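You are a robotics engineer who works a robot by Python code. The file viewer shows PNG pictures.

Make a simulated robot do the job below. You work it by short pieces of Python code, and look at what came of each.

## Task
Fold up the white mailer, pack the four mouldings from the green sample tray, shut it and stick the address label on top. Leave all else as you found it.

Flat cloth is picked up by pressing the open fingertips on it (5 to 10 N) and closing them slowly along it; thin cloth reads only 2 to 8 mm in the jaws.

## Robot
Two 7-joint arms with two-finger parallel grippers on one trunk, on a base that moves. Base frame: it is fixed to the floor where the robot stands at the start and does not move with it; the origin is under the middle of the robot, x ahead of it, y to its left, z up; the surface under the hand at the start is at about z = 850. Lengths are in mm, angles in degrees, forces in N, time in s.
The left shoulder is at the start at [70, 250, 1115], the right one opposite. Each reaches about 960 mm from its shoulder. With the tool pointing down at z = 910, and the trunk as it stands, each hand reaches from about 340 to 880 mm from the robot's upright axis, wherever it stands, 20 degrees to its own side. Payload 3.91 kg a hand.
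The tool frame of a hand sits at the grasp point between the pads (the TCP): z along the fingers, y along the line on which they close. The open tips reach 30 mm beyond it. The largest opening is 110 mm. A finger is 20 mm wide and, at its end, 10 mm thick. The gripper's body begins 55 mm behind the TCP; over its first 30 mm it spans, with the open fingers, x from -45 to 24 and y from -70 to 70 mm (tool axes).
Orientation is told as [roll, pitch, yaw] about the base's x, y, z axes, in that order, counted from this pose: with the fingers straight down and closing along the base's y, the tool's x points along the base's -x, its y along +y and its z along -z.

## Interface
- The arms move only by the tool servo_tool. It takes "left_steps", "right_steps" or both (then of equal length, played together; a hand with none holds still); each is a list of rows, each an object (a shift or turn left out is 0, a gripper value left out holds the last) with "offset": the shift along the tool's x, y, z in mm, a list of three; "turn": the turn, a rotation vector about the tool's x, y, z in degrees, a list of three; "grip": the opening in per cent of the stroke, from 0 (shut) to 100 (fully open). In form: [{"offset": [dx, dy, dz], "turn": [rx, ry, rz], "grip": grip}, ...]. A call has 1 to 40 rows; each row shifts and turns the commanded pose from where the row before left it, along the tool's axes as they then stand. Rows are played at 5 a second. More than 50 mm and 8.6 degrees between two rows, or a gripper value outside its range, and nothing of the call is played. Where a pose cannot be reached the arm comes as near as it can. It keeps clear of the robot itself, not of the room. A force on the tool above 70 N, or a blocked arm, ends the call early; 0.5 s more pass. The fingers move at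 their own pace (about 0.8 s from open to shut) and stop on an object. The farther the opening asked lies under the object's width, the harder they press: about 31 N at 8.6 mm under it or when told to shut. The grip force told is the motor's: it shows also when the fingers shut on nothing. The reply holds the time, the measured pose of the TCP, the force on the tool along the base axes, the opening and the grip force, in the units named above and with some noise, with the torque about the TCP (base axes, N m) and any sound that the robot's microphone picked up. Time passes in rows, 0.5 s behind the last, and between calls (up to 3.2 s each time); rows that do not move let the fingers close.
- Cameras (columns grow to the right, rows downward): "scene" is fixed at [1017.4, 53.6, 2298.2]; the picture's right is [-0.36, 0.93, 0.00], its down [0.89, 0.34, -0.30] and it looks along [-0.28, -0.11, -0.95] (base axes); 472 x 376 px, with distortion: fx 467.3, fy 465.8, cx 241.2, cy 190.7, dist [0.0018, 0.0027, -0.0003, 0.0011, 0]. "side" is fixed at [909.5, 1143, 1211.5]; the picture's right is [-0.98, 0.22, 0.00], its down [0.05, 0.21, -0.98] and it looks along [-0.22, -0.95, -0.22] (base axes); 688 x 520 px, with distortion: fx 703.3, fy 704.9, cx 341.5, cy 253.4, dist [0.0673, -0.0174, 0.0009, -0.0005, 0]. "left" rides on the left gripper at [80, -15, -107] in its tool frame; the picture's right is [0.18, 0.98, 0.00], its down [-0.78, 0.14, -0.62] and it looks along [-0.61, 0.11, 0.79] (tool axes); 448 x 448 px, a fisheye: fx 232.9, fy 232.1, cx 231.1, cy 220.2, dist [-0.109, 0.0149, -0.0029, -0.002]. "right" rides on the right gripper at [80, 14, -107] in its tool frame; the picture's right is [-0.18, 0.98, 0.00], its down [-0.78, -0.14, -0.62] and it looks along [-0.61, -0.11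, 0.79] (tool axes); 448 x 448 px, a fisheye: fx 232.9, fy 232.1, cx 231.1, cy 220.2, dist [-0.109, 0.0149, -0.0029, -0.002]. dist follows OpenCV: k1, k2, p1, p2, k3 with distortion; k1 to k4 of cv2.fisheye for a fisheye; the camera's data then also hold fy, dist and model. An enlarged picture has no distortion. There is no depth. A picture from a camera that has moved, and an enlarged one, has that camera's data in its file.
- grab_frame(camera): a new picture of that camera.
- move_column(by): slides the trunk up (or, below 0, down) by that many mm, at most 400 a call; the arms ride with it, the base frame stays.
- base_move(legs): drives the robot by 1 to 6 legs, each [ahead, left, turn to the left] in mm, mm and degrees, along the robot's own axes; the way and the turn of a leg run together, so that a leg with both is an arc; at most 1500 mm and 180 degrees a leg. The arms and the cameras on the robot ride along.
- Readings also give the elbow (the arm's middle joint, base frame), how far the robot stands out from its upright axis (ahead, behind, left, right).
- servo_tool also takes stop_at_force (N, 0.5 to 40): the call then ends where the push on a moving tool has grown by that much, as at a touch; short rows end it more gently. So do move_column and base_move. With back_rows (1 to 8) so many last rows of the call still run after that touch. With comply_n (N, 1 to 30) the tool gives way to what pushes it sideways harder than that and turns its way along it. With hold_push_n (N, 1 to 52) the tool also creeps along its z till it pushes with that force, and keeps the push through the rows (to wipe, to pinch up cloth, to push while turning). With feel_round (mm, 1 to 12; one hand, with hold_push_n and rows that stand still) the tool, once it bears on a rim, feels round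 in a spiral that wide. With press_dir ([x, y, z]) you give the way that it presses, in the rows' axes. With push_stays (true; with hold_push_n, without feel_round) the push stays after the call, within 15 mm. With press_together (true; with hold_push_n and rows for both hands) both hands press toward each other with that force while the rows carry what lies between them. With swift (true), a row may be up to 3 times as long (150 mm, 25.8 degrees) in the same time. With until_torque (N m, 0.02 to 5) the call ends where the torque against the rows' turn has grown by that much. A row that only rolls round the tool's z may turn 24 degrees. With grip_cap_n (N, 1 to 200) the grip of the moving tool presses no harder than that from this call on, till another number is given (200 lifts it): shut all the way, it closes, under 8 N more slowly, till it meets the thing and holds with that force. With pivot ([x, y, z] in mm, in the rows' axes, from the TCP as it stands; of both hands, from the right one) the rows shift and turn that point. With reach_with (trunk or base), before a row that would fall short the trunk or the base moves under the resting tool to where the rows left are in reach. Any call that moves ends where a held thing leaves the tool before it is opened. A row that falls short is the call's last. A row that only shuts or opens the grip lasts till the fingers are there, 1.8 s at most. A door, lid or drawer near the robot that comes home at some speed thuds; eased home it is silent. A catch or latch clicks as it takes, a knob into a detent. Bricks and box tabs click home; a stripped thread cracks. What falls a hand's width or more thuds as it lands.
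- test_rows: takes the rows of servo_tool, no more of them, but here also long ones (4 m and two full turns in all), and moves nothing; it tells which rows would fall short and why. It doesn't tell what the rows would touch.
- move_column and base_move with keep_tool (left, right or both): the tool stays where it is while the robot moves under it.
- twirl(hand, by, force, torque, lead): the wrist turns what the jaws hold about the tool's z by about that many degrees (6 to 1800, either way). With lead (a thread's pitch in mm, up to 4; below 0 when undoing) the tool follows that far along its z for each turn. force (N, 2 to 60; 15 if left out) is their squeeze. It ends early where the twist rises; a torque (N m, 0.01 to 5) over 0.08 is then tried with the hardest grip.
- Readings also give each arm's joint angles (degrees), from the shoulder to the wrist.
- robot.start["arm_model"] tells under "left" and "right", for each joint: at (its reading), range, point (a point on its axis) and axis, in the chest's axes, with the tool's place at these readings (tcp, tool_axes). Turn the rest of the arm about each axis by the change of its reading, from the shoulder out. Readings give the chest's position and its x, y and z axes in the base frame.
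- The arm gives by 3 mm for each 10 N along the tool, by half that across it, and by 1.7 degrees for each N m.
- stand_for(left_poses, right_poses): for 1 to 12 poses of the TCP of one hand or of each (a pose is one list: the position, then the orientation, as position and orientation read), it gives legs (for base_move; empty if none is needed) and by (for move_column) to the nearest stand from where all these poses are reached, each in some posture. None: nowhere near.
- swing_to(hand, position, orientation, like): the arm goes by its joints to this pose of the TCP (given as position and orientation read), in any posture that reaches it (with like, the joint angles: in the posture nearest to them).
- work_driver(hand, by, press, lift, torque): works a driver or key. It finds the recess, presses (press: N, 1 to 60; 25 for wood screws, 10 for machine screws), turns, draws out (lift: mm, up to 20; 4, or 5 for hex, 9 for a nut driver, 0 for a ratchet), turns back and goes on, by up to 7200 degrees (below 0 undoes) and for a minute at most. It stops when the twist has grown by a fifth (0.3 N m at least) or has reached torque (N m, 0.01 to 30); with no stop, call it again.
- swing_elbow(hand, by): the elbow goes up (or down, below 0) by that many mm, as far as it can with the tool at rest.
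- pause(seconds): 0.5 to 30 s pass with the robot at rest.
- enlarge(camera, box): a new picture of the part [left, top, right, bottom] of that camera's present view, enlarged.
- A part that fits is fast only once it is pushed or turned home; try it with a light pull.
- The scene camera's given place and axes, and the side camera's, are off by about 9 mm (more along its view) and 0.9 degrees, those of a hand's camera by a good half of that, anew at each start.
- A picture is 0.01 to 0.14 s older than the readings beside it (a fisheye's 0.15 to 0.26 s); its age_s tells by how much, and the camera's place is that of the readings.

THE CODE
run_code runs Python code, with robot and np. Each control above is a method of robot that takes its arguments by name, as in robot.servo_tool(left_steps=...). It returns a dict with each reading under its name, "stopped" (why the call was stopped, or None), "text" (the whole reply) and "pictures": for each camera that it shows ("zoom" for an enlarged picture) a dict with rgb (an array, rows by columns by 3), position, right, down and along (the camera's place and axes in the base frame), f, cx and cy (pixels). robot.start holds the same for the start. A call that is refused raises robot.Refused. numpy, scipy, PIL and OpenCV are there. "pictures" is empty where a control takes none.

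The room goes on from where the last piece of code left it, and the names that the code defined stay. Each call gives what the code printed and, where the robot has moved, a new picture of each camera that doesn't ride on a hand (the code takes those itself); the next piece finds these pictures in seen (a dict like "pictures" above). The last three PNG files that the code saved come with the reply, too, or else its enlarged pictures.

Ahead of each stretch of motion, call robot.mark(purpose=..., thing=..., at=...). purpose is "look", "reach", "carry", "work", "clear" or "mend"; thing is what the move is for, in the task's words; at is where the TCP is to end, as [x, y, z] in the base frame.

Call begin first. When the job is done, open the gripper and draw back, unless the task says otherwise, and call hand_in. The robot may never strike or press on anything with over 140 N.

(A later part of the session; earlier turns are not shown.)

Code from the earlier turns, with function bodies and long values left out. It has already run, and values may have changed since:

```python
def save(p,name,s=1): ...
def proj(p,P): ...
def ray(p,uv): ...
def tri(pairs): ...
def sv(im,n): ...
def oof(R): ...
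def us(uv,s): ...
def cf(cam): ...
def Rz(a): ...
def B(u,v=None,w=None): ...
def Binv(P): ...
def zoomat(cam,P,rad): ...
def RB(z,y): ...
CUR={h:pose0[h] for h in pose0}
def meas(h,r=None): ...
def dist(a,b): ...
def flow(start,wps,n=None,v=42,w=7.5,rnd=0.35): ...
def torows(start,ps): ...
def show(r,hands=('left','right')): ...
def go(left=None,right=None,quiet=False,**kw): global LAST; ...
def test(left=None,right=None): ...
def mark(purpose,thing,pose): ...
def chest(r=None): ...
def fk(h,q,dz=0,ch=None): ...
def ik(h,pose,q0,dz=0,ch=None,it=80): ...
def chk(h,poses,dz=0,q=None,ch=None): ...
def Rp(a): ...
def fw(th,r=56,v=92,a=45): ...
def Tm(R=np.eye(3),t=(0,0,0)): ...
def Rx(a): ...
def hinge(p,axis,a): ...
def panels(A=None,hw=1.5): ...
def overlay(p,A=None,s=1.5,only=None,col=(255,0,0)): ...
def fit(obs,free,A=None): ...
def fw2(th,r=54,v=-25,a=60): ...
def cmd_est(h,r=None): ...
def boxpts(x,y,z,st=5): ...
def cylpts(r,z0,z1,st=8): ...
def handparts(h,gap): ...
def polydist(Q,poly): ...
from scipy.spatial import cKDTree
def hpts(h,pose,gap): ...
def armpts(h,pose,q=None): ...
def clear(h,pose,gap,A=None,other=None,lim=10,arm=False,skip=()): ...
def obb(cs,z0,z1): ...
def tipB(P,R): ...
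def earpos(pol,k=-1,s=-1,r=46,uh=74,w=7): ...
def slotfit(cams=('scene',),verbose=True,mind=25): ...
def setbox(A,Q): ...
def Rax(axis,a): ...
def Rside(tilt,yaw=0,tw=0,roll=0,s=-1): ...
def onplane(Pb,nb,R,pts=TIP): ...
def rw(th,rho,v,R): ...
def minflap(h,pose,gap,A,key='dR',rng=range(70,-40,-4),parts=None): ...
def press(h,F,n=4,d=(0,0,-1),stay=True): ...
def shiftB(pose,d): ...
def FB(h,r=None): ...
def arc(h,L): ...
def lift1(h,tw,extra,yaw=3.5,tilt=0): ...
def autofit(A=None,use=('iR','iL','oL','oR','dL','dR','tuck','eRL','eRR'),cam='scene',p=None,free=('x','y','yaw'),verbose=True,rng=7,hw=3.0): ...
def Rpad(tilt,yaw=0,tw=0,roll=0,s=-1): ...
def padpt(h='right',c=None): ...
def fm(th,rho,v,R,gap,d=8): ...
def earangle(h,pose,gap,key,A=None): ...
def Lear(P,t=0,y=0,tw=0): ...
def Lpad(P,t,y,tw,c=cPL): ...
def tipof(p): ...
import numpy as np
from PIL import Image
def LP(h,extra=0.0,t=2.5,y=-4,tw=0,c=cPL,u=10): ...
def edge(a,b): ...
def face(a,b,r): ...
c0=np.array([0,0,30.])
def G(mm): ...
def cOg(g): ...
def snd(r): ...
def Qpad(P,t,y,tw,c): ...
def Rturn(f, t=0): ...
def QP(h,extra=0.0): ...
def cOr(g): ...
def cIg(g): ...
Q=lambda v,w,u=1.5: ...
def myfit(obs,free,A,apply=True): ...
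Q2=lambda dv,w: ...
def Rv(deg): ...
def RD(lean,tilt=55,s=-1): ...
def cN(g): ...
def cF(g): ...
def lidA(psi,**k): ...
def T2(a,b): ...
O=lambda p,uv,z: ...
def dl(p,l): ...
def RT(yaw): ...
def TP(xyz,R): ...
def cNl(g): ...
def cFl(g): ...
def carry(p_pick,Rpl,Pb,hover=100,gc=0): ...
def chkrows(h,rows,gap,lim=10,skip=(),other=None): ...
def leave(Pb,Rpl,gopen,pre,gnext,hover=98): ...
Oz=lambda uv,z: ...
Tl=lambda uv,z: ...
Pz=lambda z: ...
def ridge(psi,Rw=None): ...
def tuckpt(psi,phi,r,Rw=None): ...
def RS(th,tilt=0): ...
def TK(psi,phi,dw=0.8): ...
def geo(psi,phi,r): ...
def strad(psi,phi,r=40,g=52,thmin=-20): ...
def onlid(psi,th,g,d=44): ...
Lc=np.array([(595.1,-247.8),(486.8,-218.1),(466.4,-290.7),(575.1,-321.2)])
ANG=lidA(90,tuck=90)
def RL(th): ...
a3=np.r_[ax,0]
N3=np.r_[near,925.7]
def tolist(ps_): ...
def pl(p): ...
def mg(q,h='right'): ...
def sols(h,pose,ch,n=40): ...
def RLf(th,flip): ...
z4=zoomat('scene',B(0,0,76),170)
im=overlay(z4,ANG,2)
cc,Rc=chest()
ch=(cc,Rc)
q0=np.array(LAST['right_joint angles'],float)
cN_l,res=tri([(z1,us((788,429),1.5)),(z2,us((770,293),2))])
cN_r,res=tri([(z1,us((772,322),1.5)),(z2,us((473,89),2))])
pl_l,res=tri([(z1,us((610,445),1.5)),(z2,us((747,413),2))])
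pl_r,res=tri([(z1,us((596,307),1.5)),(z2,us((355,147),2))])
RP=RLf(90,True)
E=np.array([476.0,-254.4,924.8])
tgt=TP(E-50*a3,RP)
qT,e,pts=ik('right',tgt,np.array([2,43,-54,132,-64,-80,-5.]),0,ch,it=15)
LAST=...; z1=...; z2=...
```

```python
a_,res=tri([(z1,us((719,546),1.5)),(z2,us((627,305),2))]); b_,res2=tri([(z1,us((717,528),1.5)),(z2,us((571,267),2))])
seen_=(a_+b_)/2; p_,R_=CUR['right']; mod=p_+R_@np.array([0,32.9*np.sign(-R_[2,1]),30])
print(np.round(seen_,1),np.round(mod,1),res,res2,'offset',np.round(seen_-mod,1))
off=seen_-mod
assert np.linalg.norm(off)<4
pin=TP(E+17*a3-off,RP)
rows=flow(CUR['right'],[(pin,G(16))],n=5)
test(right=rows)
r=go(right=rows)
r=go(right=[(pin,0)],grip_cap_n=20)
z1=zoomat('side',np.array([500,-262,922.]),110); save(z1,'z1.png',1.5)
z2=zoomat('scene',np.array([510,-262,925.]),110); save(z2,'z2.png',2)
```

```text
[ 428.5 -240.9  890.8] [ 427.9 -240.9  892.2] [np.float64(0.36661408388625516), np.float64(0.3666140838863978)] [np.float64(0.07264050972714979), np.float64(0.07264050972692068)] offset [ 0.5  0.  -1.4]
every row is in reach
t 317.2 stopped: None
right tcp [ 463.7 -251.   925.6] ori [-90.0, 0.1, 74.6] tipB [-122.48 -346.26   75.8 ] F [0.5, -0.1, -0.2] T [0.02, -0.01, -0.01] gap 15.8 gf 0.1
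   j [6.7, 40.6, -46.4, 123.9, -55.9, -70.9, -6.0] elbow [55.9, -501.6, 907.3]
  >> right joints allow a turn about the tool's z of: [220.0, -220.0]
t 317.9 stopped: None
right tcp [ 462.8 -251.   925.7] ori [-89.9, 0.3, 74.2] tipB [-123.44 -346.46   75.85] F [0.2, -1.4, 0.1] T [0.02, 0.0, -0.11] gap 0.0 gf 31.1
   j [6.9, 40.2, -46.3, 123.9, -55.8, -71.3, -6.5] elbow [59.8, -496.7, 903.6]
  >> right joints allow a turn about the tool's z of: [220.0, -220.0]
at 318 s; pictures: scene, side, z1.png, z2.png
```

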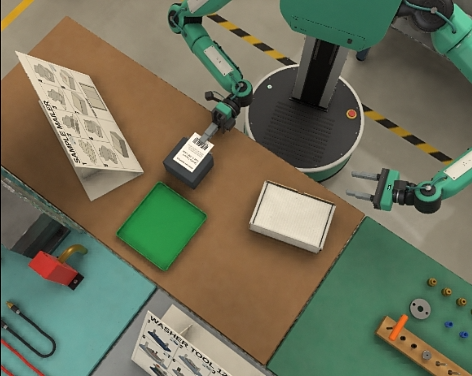

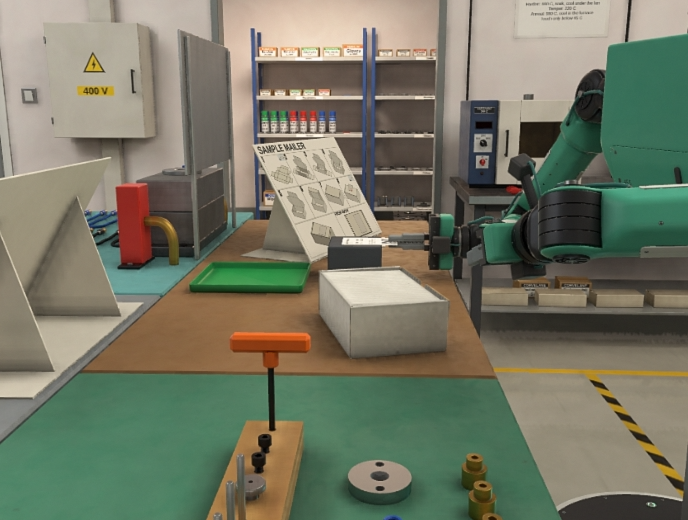

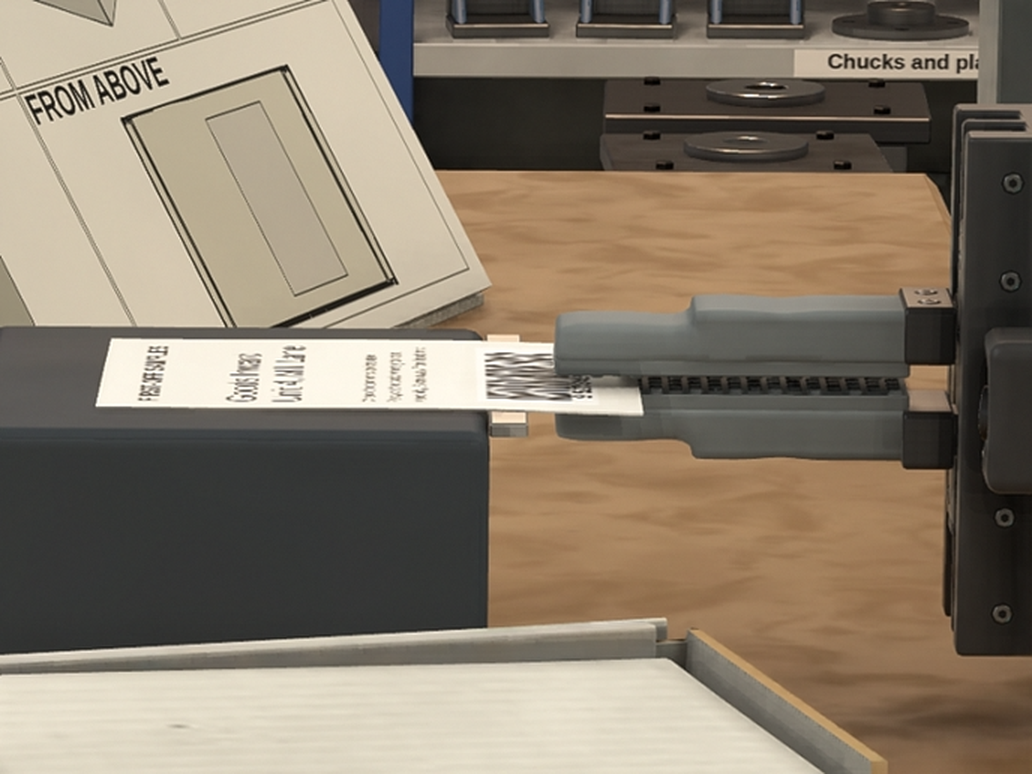

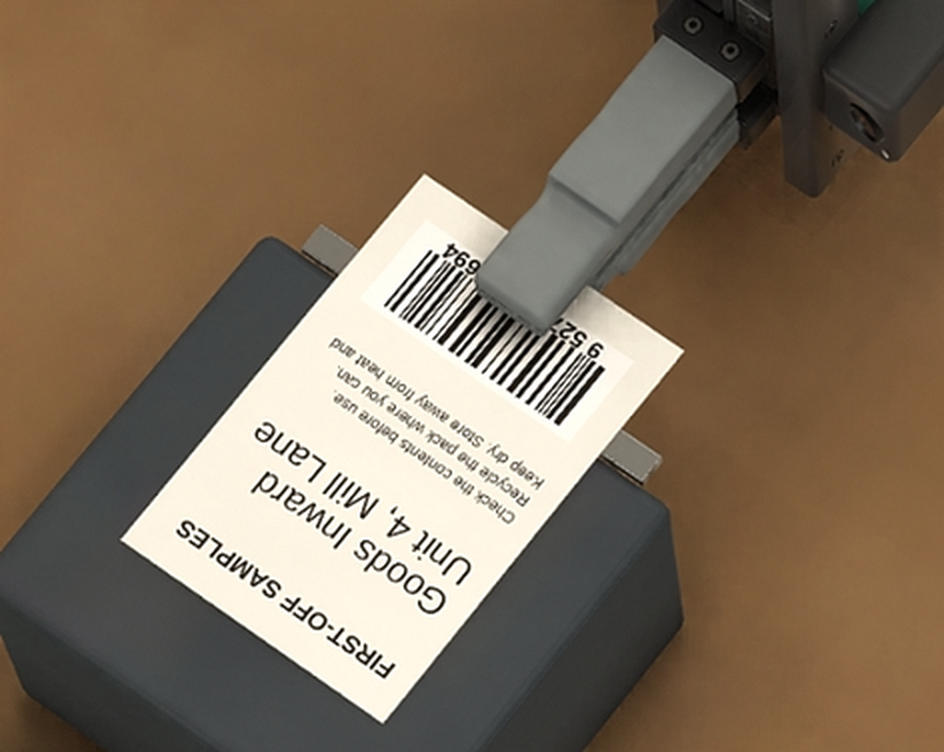

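```python
tip0=pin[0]+pin[1]@c0
far=tip0+95*a3
def peel(phi,dz=0): return TP(far-94.5*np.cos(np.radians(phi))*a3+[0,0,95*np.sin(np.radians(phi))+dz],RLf(90-phi,True))
rows=[(peel(f_,d_),0) for f_,d_ in ((2,0),(5,0),(9,0),(13,1),(15,7),(15,15),(15,24),(15,32))]
test(right=rows)
mark('carry','address label',tipB((-40,-21,92),RS(80)))
r=go(right=rows,stop_at_force=10); print(snd(r))
z1=zoomat('side',np.array([510,-262,945.]),120); save(z1,'z1.png',1.5)
z2=zoomat('scene',np.array([520,-265,950.]),110); save(z2,'z2.png',2)
```

```text
every row is in reach
t 320.9 stopped: None
right tcp [ 468.3 -252.4  991.1] ori [-75.2, 0.1, 74.4] tipB [-118.87 -347.53  133.64] F [0.1, -0.8, -0.2] T [0.0, 0.0, 0.05] gap 0.0 gf 31.0
   j [14.5, 40.3, -40.1, 134.9, -27.3, -82.7, -24.9] elbow [101.4, -499.7, 916.8]
  >> right joints allow a turn about the tool's z of: [150.0, -220.0]
[]
at 321 s; pictures: scene, side, z1.png, z2.png
```

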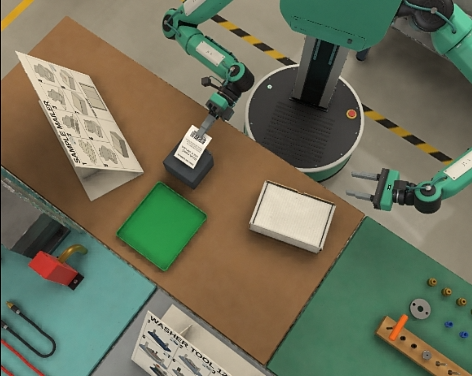

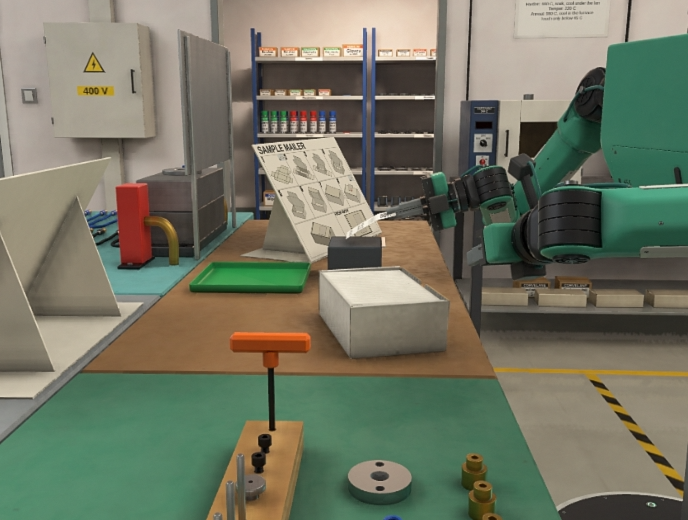

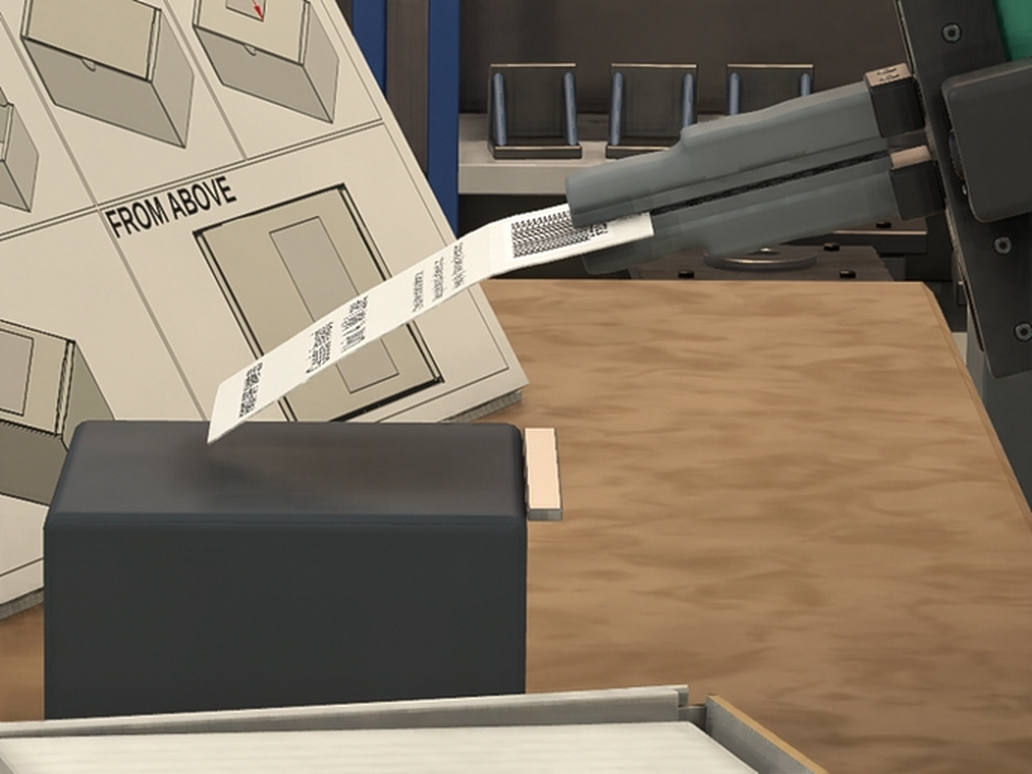

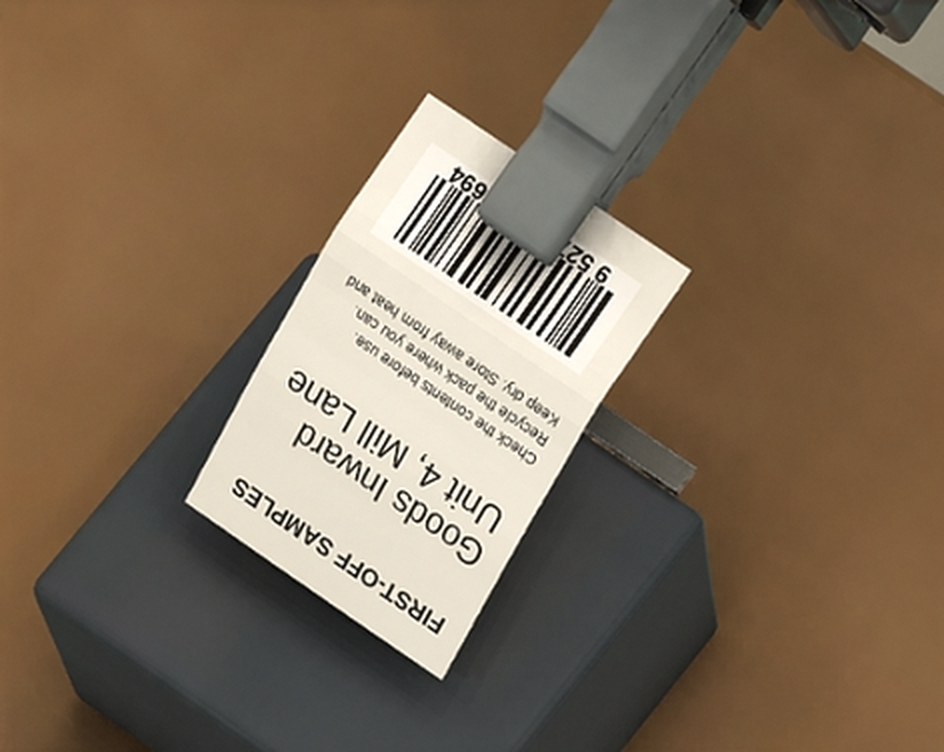

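```python
pm=meas('right'); CUR['right']=pm
obs={'nearL':((653,236),(691,270)),'farL':((207,443),(444,679)),'farR':((220,384),(185,501)),'kinkL':((502,272),(612,389))}
T_={}
for k,(a_,b_) in obs.items():
    X,res=tri([(z1,us(a_,1.5)),(z2,us(b_,2))]); T_[k]=pm[1].T@(X-pm[0]); print(k,np.round(X,1),'tool',np.round(T_[k],1),np.round(res,1))
nr=onplane(z2,us((428,94),2),pm[0],pm[1][:,1]) if False else None
d=ray(z2,us((428,94),2)); n=pm[1][:,1]; X=z2['position']+d*((pm[0]+n*T_['nearL'][1]-z2['position'])@n)/(d@n); T_['nearR']=pm[1].T@(X-pm[0]); print('nearR',np.round(T_['nearR'],1))
def RSf(th): return RS(th)@np.diag([-1.,-1,1])
RQ=RSf(75)
farT=(T_['farL']+T_['farR'])/2; nearT=(T_['nearL']+T_['nearR'])/2
print('far',farT,'near',nearT,'yaw in tool',np.degrees(np.arctan2(farT[0]-nearT[0],farT[2]-nearT[2])))
print(np.round(Binv(B(0,0,0)+RQ@(farT-c0)),1))
print(np.round(Rside(0,s=1),2), np.round(Rside(68,s=1),2))
```

```text
nearL [ 489.6 -219.9  985.6] tool [-37.    2.3  12.8] [0.1 0.1]
farL [ 587.1 -245.8  937.3] tool [-38.4  23.1 122.7] [0. 0.]
farR [ 567.  -319.5  937. ] tool [ 38.   23.4 123.2] [0.2 0.2]
kinkL [ 521.6 -227.8  977.6] tool [-38.1   1.5  46.7] [1. 1.]
nearR [38.7  2.3 13.7]
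far [ -0.22  23.28 122.94] near [ 0.83  2.29 13.23] yaw in tool -0.5486816469596784
[ 83.8   0.2 -46.5]
[[ 0.01 -1.    0.  ]
 [-1.   -0.01  0.  ]
 [ 0.    0.   -1.  ]] [[ 0.   -1.    0.  ]
 [-0.37 -0.01 -0.93]
 [ 0.93  0.   -0.37]]
at 321 s; pictures: none, as the robot has not moved
```

```python
CUR['left']=meas('left')
RV=Rside(0,s=1)
hov=tipB((-27,-21,134),RQ); lw=tipB((34,62,128),RV)
via=tipB((-75,-220,150),Rz(-9)@RQ)
n=14
rr=flow(CUR['right'],[(via,0),(hov,0)],n=n)
rl=flow(CUR['left'],[(tipB((-10,100,145),Rside(22,s=1)),G(20)),(lw,G(2))],n=n)
test(left=rl,right=rr)
for (a_,_),(b_,_) in zip(rl,rr):
    c1=clear('left',a_,40,ANG,other=(b_,0),lim=12); c2=clear('right',b_,0,ANG,lim=12)
    if c1 or c2: print(c1,'|',c2)
print(max(dist(rr[i][0],rr[i+1][0])[0] for i in range(n-1)),max(dist(rl[i][0],rl[i+1][0])[1] for i in range(n-1)))
```

```text
every row is in reach
27.317916935082447 5.565703411148144
at 321 s; pictures: scene, side
```

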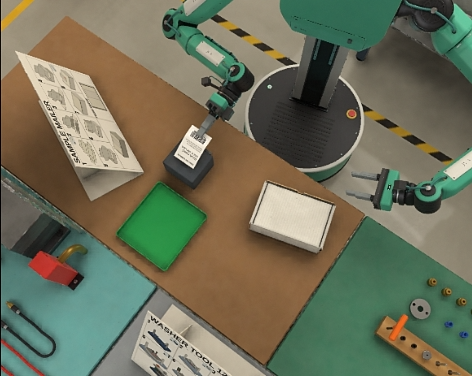

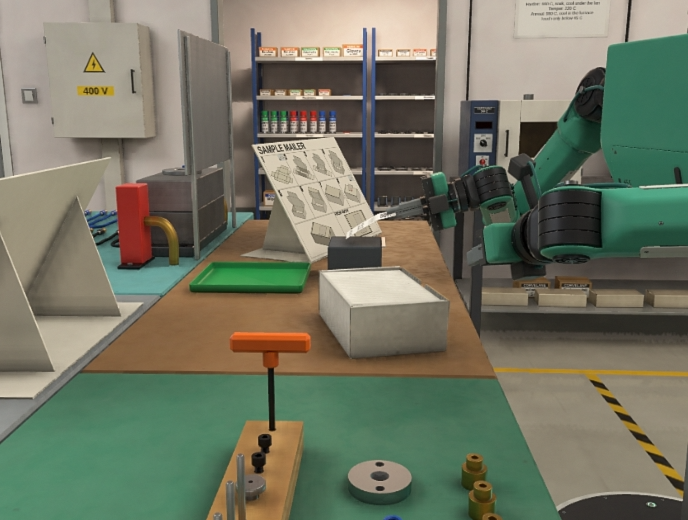

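```python
mark('carry','address label',tipB((-38.5,-21,88),RQ))
r=go(left=rl,right=rr); print(snd(r))
def look():
    global z1,z2,pL,pR
    z1=zoomat('side',B(-10,-21,95),115); save(z1,'z1.png',1.5)
    z2=zoomat('scene',B(0,-10,80),150); save(z2,'z2.png',2)
    pL=cf('left'); pR=cf('right')
    im=Image.new('RGB',(1344,672)); im.paste(Image.fromarray(pL['rgb']).resize((672,672),Image.LANCZOS),(0,0)); im.paste(Image.fromarray(pR['rgb']).resize((672,672),Image.LANCZOS),(672,0)); im.save('h.png')
look()
```

```text
t 324.9 stopped: None
left tcp [ 647.8  150.4 1006.6] ori [-0.1, -0.1, 90.2] tipB [ 34.8   62.37 126.8 ] F [1.1, 0.3, 0.0] T [-0.03, 0.01, -0.02] gap 0.1 gf 18.4
   j [89.6, 26.1, -91.7, 73.5, -90.1, 87.9, -42.4] elbow [377.9, 410.6, 1212.5]
right tcp [555.7  66.2 989.5] ori [-75.0, -0.2, 90.4] tipB [-28.8  -21.33 131.94] F [0.0, -0.6, 0.1] T [0.02, 0.0, -0.01] gap 0.0 gf 30.7
   j [34.6, 2.6, -59.3, 103.6, -33.1, -79.6, -30.8] elbow [242.4, -251.2, 890.8]
  >> left joints allow a turn about the tool's z of: [120.0, -210.0]
  >> right joints allow a turn about the tool's z of: [60.0, -230.0]
[]
at 325 s; pictures: scene, side, z1.png, z2.png, h.png
```

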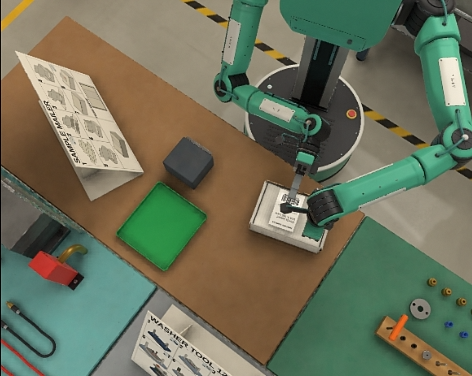

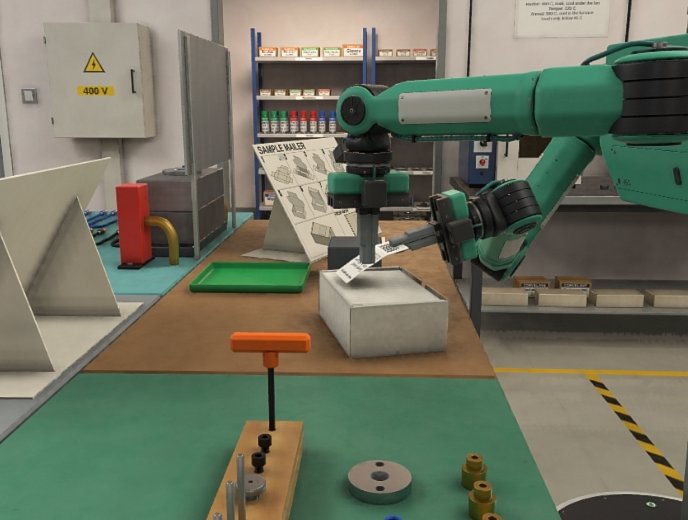

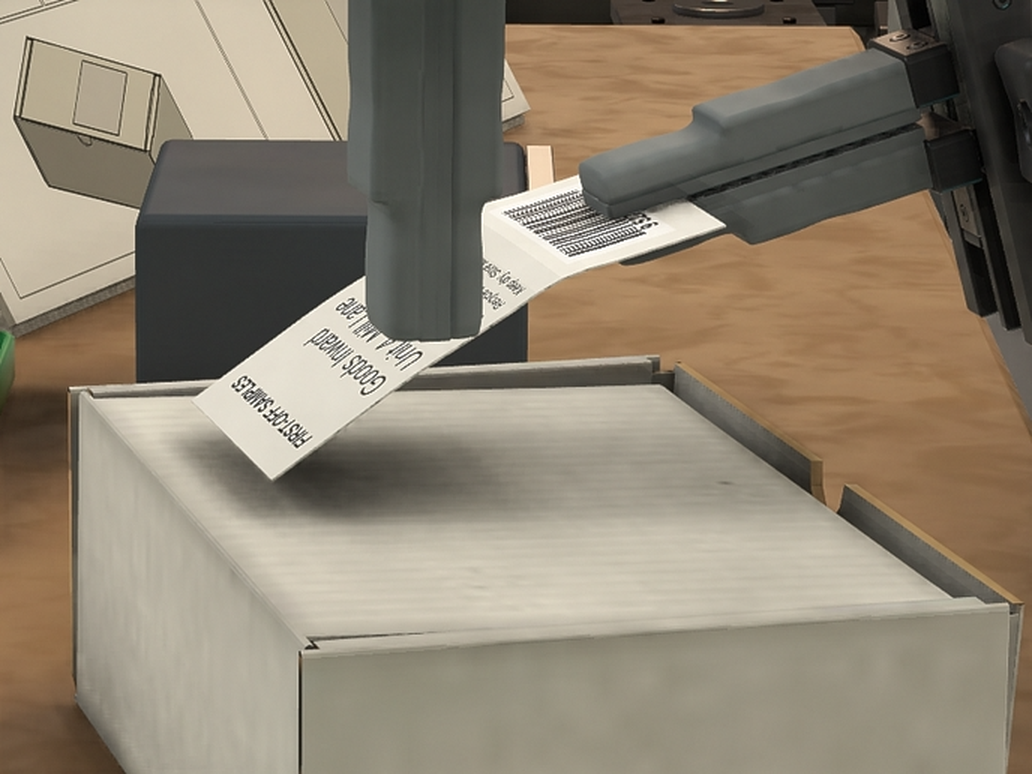

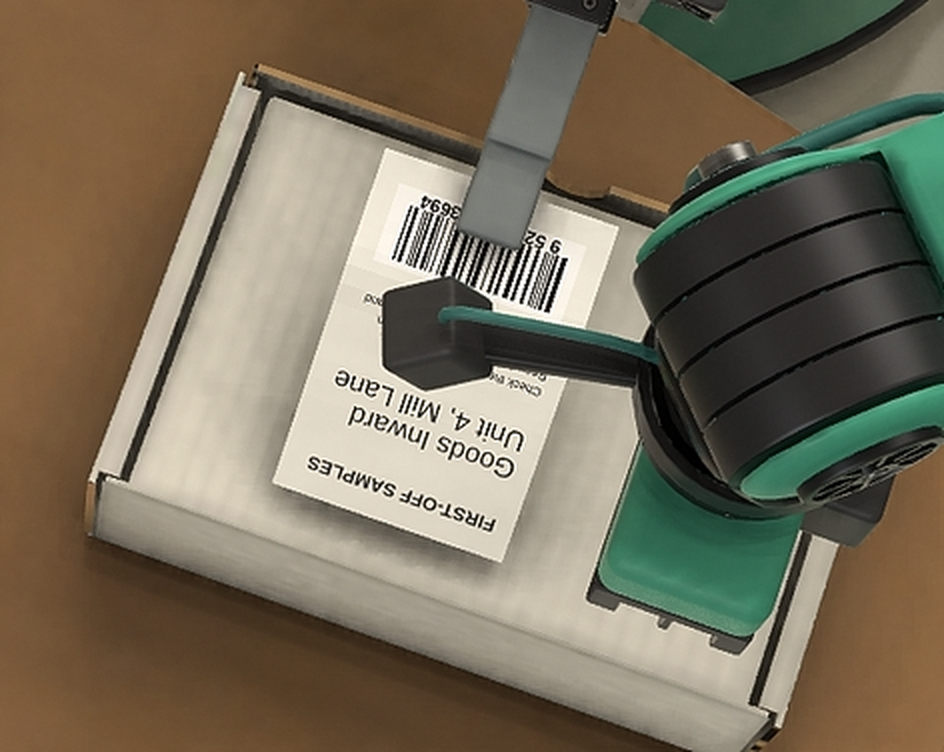

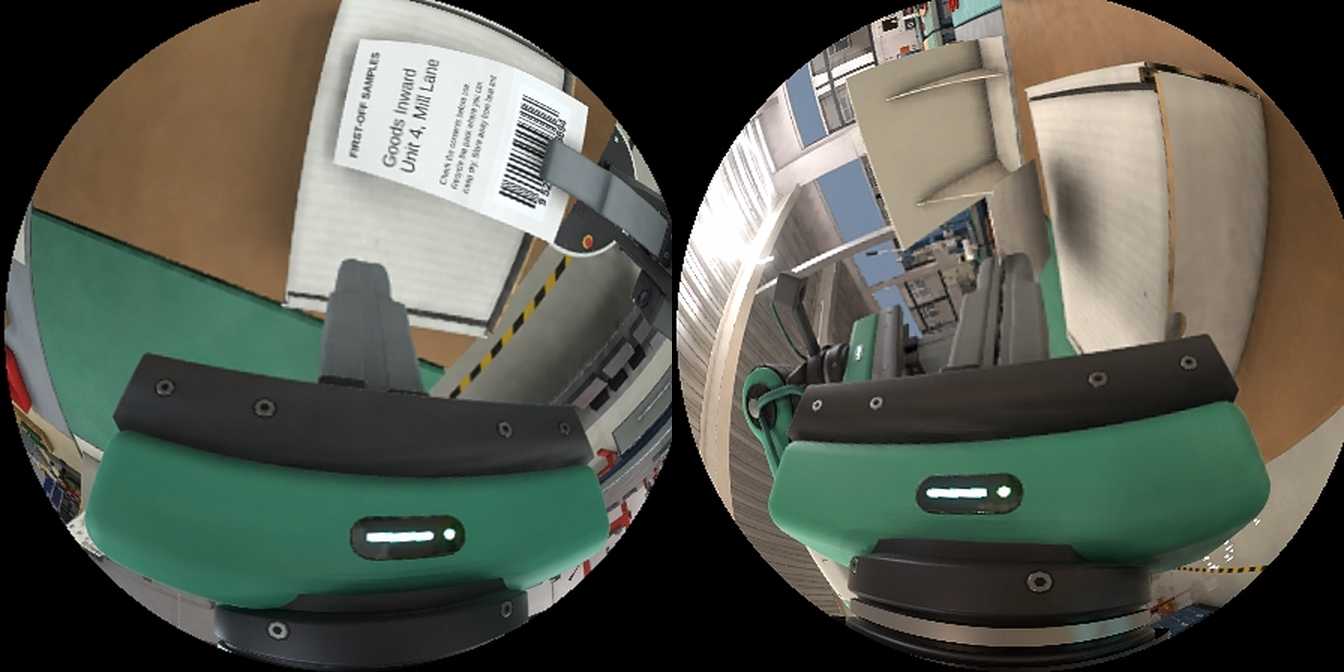

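```python
for k,(a_,b_) in {'farL':((273,482),(502,562)),'farR':((193,399),(272,483)),'nearL':((726,226),(618,226))}.items():
    X,res=tri([(z1,us(a_,1.5)),(z2,us(b_,2))]); print(k,np.round(Binv(X),1),np.round(res,1))
for k,(a_,b_) in {'lid front R':((661,386),(272,98)),'lid rear R':((93,399),(131,478)),'front wall R':((678,364),(257,68))}.items():
    X,res=tri([(z1,us(a_,1.5)),(z2,us(b_,2))]); print(k,np.round(Binv(X),1),np.round(res,1))
```

```text
farL [55.  17.  86.7] [0.3 0.3]
farR [ 55.8 -58.7  87. ] [0.6 0.6]
nearL [-45.2  15.6 137. ] [0.4 0.4]
lid front R [ -69.  -101.3   73.1] [0.4 0.4]
lid rear R [  68.9 -101.4   78. ] [0.7 0.7]
front wall R [ -75.8 -109.1   76.4] [0.3 0.3]
at 325 s; pictures: none, as the robot has not moved
```

```python
CUR['right']=meas('right'); CUR['left']=meas('left')
def arcp(w): return tipB((57-np.sqrt(95.6**2-(w-77.5)**2),-21,w),RQ)
rr=[(tipB((-28,-21,129),RQ),0)]+[(arcp(w_),0) for w_ in (123,115,106,98,92,89,88.5)]
rl=flow(CUR['left'],[(tipB((36,-12,122),RV),G(2)),(tipB((37,-21,90),RV),G(2))],n=8)
for (a_,_),(b_,_) in zip(rl,rr):
    print(np.round(tipof(a_)),np.round(tipof(b_),1),clear('left',a_,2,ANG,other=(b_,0),lim=8),'|',clear('right',b_,0,ANG,lim=4))
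r=go(left=rl,right=rr); print(snd(r))
look()
```

```text
[ 35.  56. 126.] [-28. -21. 129.]  | 
[ 35.  43. 126.] [-27.1 -21.  123. ]  | 
[ 35.  26. 124.] [-30.9 -21.  115. ]  | 
[ 36.   9. 123.] [-34.3 -21.  106. ]  | 
[ 36.  -8. 121.] [-36.4 -21.   98. ]  | 
[ 36. -16. 108.] [-37.5 -21.   92. ]  | 
[ 37. -19.  96.] [-37.9 -21.   89. ]  | f+~lid 1
[ 37. -21.  90.] [-38.  -21.   88.5]  | f+~lid 1
t 327.5 stopped: None
left tcp [648.6  65.2 970.5] ori [-0.1, -0.1, 90.2] tipB [ 35.17 -22.83  90.7 ] F [0.7, 0.3, -0.3] T [-0.02, -0.01, 0.01] gap 0.1 gf 19.1
   j [86.7, 15.9, -92.5, 67.1, -91.8, 85.4, -38.4] elbow [396.8, 339.9, 1194.2]
right tcp [546.9  66.6 946.9] ori [-75.0, -0.2, 90.4] tipB [-37.59 -20.89  89.34] F [0.2, 0.9, -0.8] T [0.02, 0.04, 0.03] gap 0.0 gf 31.1
   j [31.3, 3.8, -61.2, 101.5, -36.6, -76.5, -26.7] elbow [225.0, -261.0, 878.8]
  >> left joints allow a turn about the tool's z of: [130.0, -210.0]
  >> right joints allow a turn about the tool's z of: [70.0, -230.0]
[]
at 328 s; pictures: scene, side, z1.png, z2.png, h.png
```

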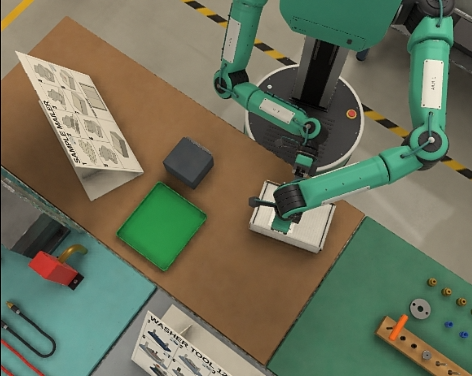

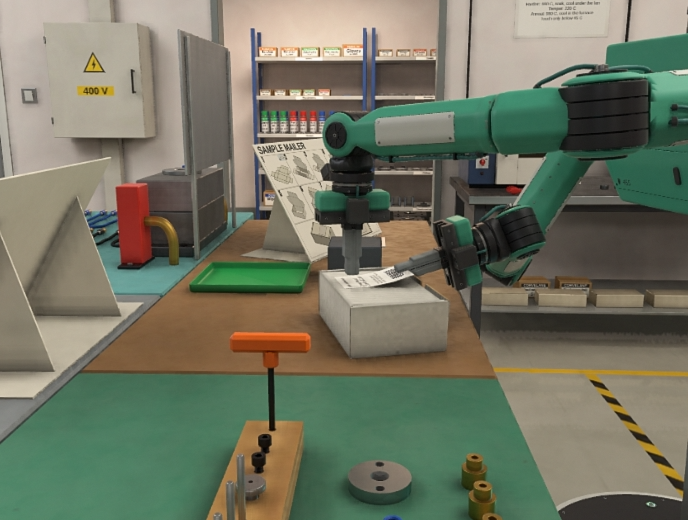

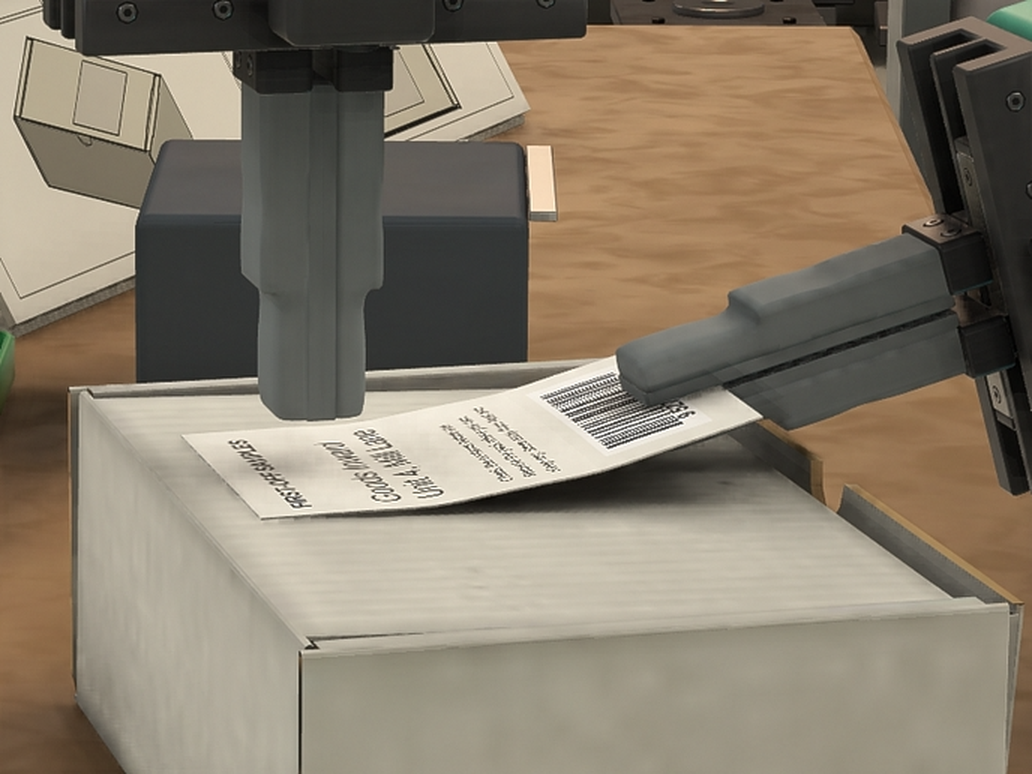

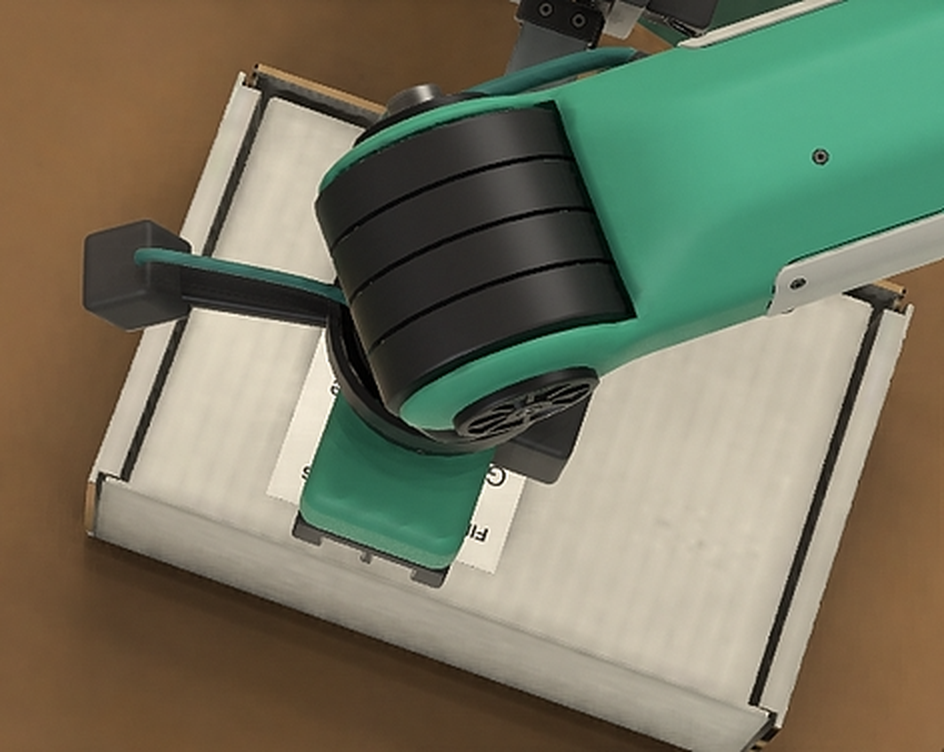

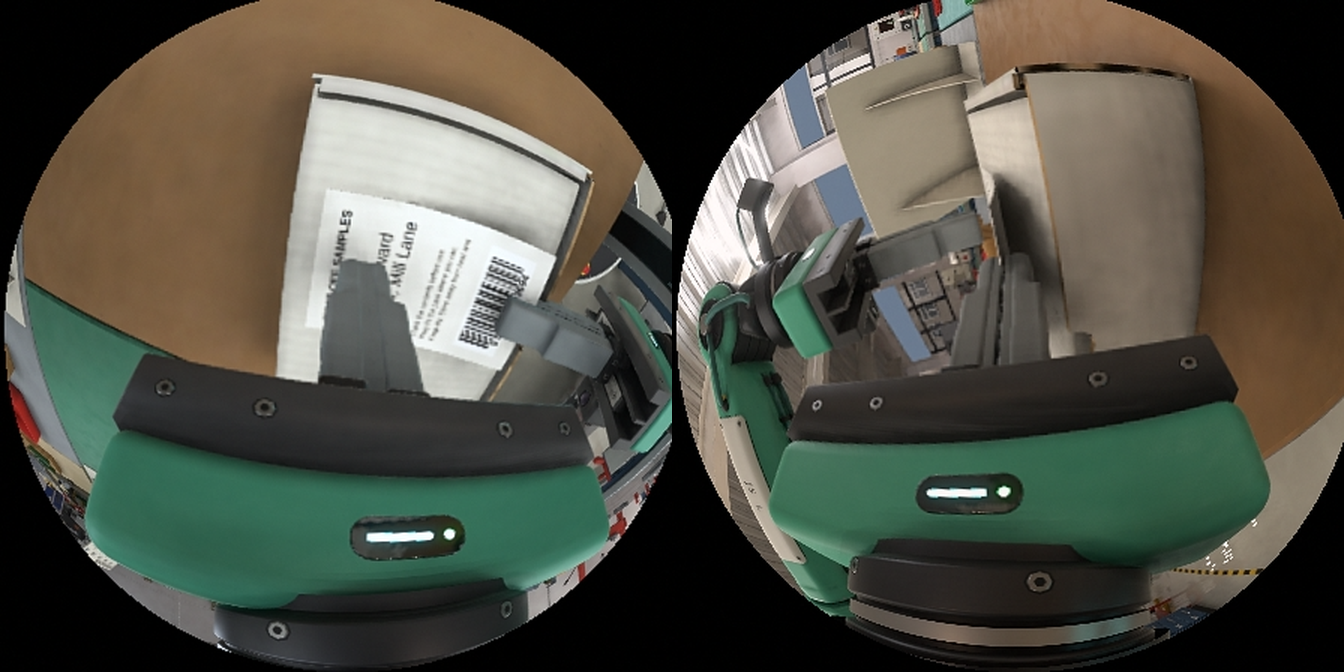

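```python
mark('work','address label',tipB((37,-21,77),RV))
CUR['left']=meas('left')
r=go(left=[(tipB((37,-21,84),RV),None),(tipB((37,-21,80),RV),None)],quiet=True)
r=press('left',8,n=7); print(snd(r))
look()
```

```text
t 330.0 stopped: None
left tcp [652.2  66.9 957.9] ori [-0.3, 0.1, 90.2] tipB [ 38.89 -21.25  78.1 ] F [-1.7, -0.4, 8.0] T [-0.03, 0.03, 0.01] gap 0.1 gf 18.6
   j [85.7, 15.8, -92.9, 66.3, -92.5, 84.3, -39.1] elbow [396.5, 341.5, 1182.6]
  >> left joints allow a turn about the tool's z of: [130.0, -210.0]
[]
at 330 s; pictures: scene, side, z1.png, z2.png, h.png
```

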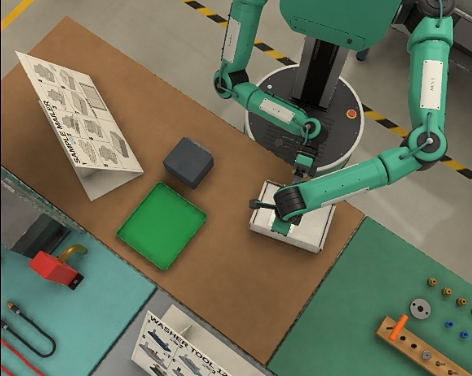

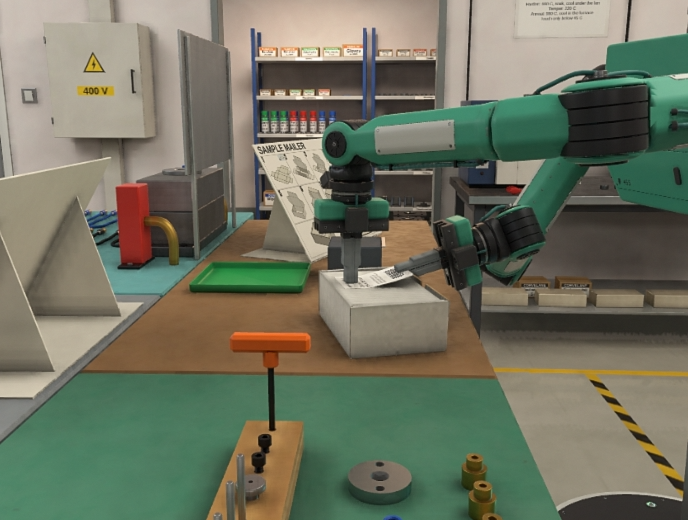

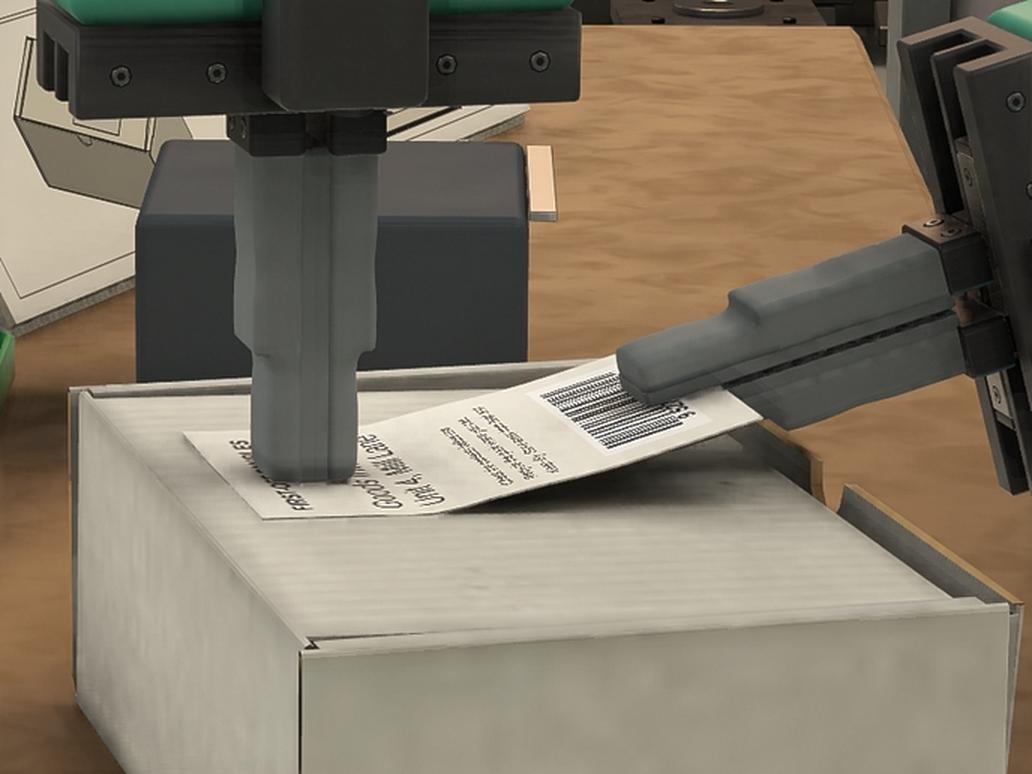

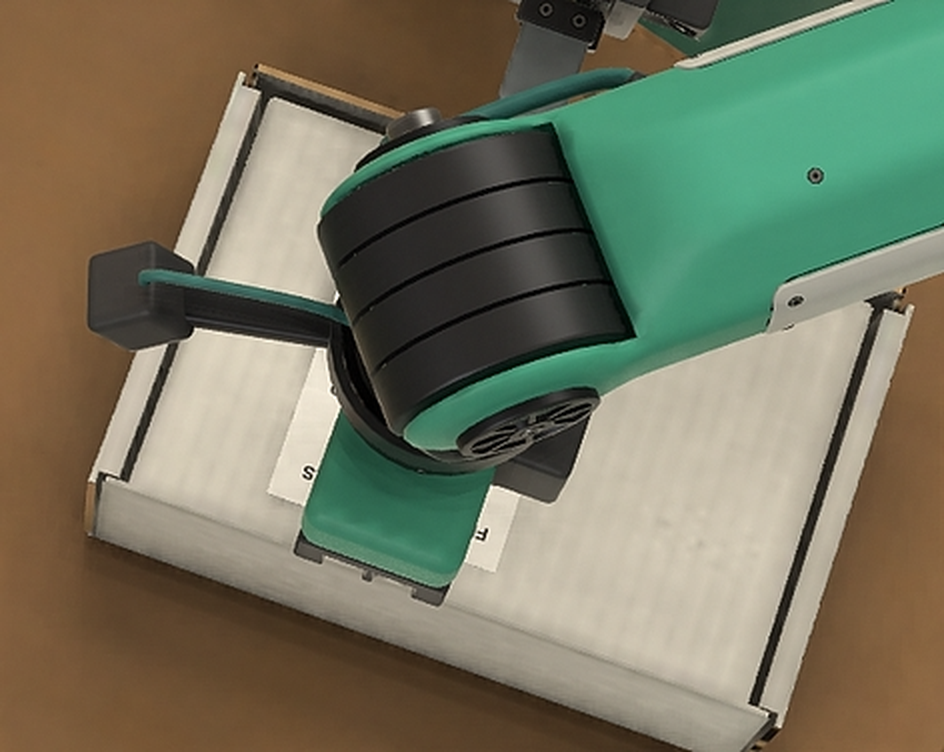

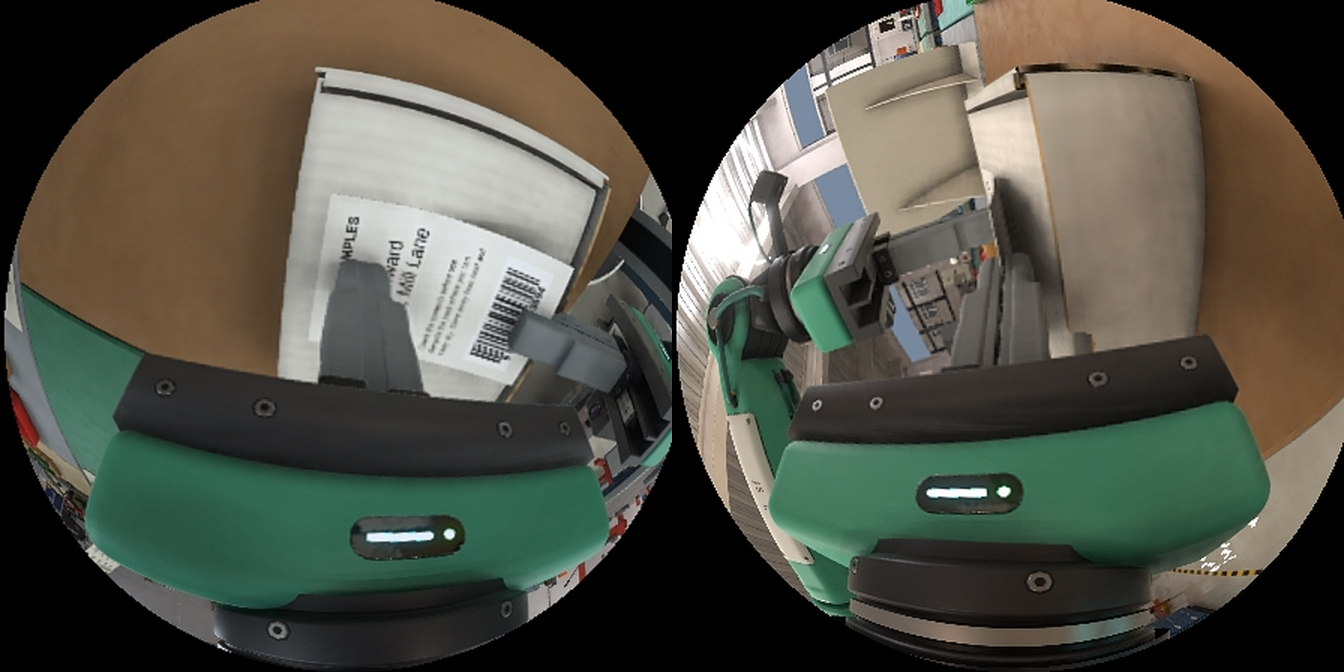

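```python
CUR['right']=meas('right'); t0=tipof(CUR['right']); print(t0)
zb=Binv(B(0,0,0)+RQ[:,2])
endR=tipB((-165,-110,165),RQ)
mark('clear','address label',endR)
r=go(right=[(CUR['right'],G(5))])
s1=t0+[0,0,1.5]
rows=[(tipB(s1-zb*d_,RQ),G(g_)) for d_,g_ in ((4,5),(12,5),(22,5),(34,5))]
rows+=flow(rows[-1][0],[(tipB(s1-zb*70+[0,-5,8],RQ),G(10)),(endR,G(80))],n=6)
test(right=rows); chkrows('right',rows[:5],5,lim=3)
r=go(right=rows); print(snd(r)); print(FB('left'))
look()
```

```text
[-37.58 -20.83  89.49]
t 331.0 stopped: None
right tcp [545.9  66.5 947. ] ori [-74.9, -0.1, 89.9] tipB [-38.61 -21.25  89.38] F [-0.5, 0.0, 1.2] T [-0.01, 0.0, 0.04] gap 4.5 gf 0.0
   j [31.3, 3.5, -61.1, 101.2, -36.9, -77.0, -26.8] elbow [221.2, -255.0, 881.8]
  >> right joints allow a turn about the tool's z of: [70.0, -230.0]
every row is in reach
   [-41. -21.  92.] f+~lid 2
t 334.0 stopped: None
right tcp [ 419.3  -22.1 1023.3] ori [-74.8, -0.1, 90.2] tipB [-165.66 -109.06  165.63] F [0.3, -0.1, -0.3] T [0.0, -0.01, -0.02] gap 79.6 gf 0.1
   j [25.0, 12.9, -62.1, 132.3, -37.5, -93.6, -37.9] elbow [183.9, -321.0, 862.1]
  >> right joints allow a turn about the tool's z of: [110.0, -250.0]
[]
[-0.5  0.2  7.1]
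at 334 s; pictures: scene, side, z1.png, z2.png, h.png
```

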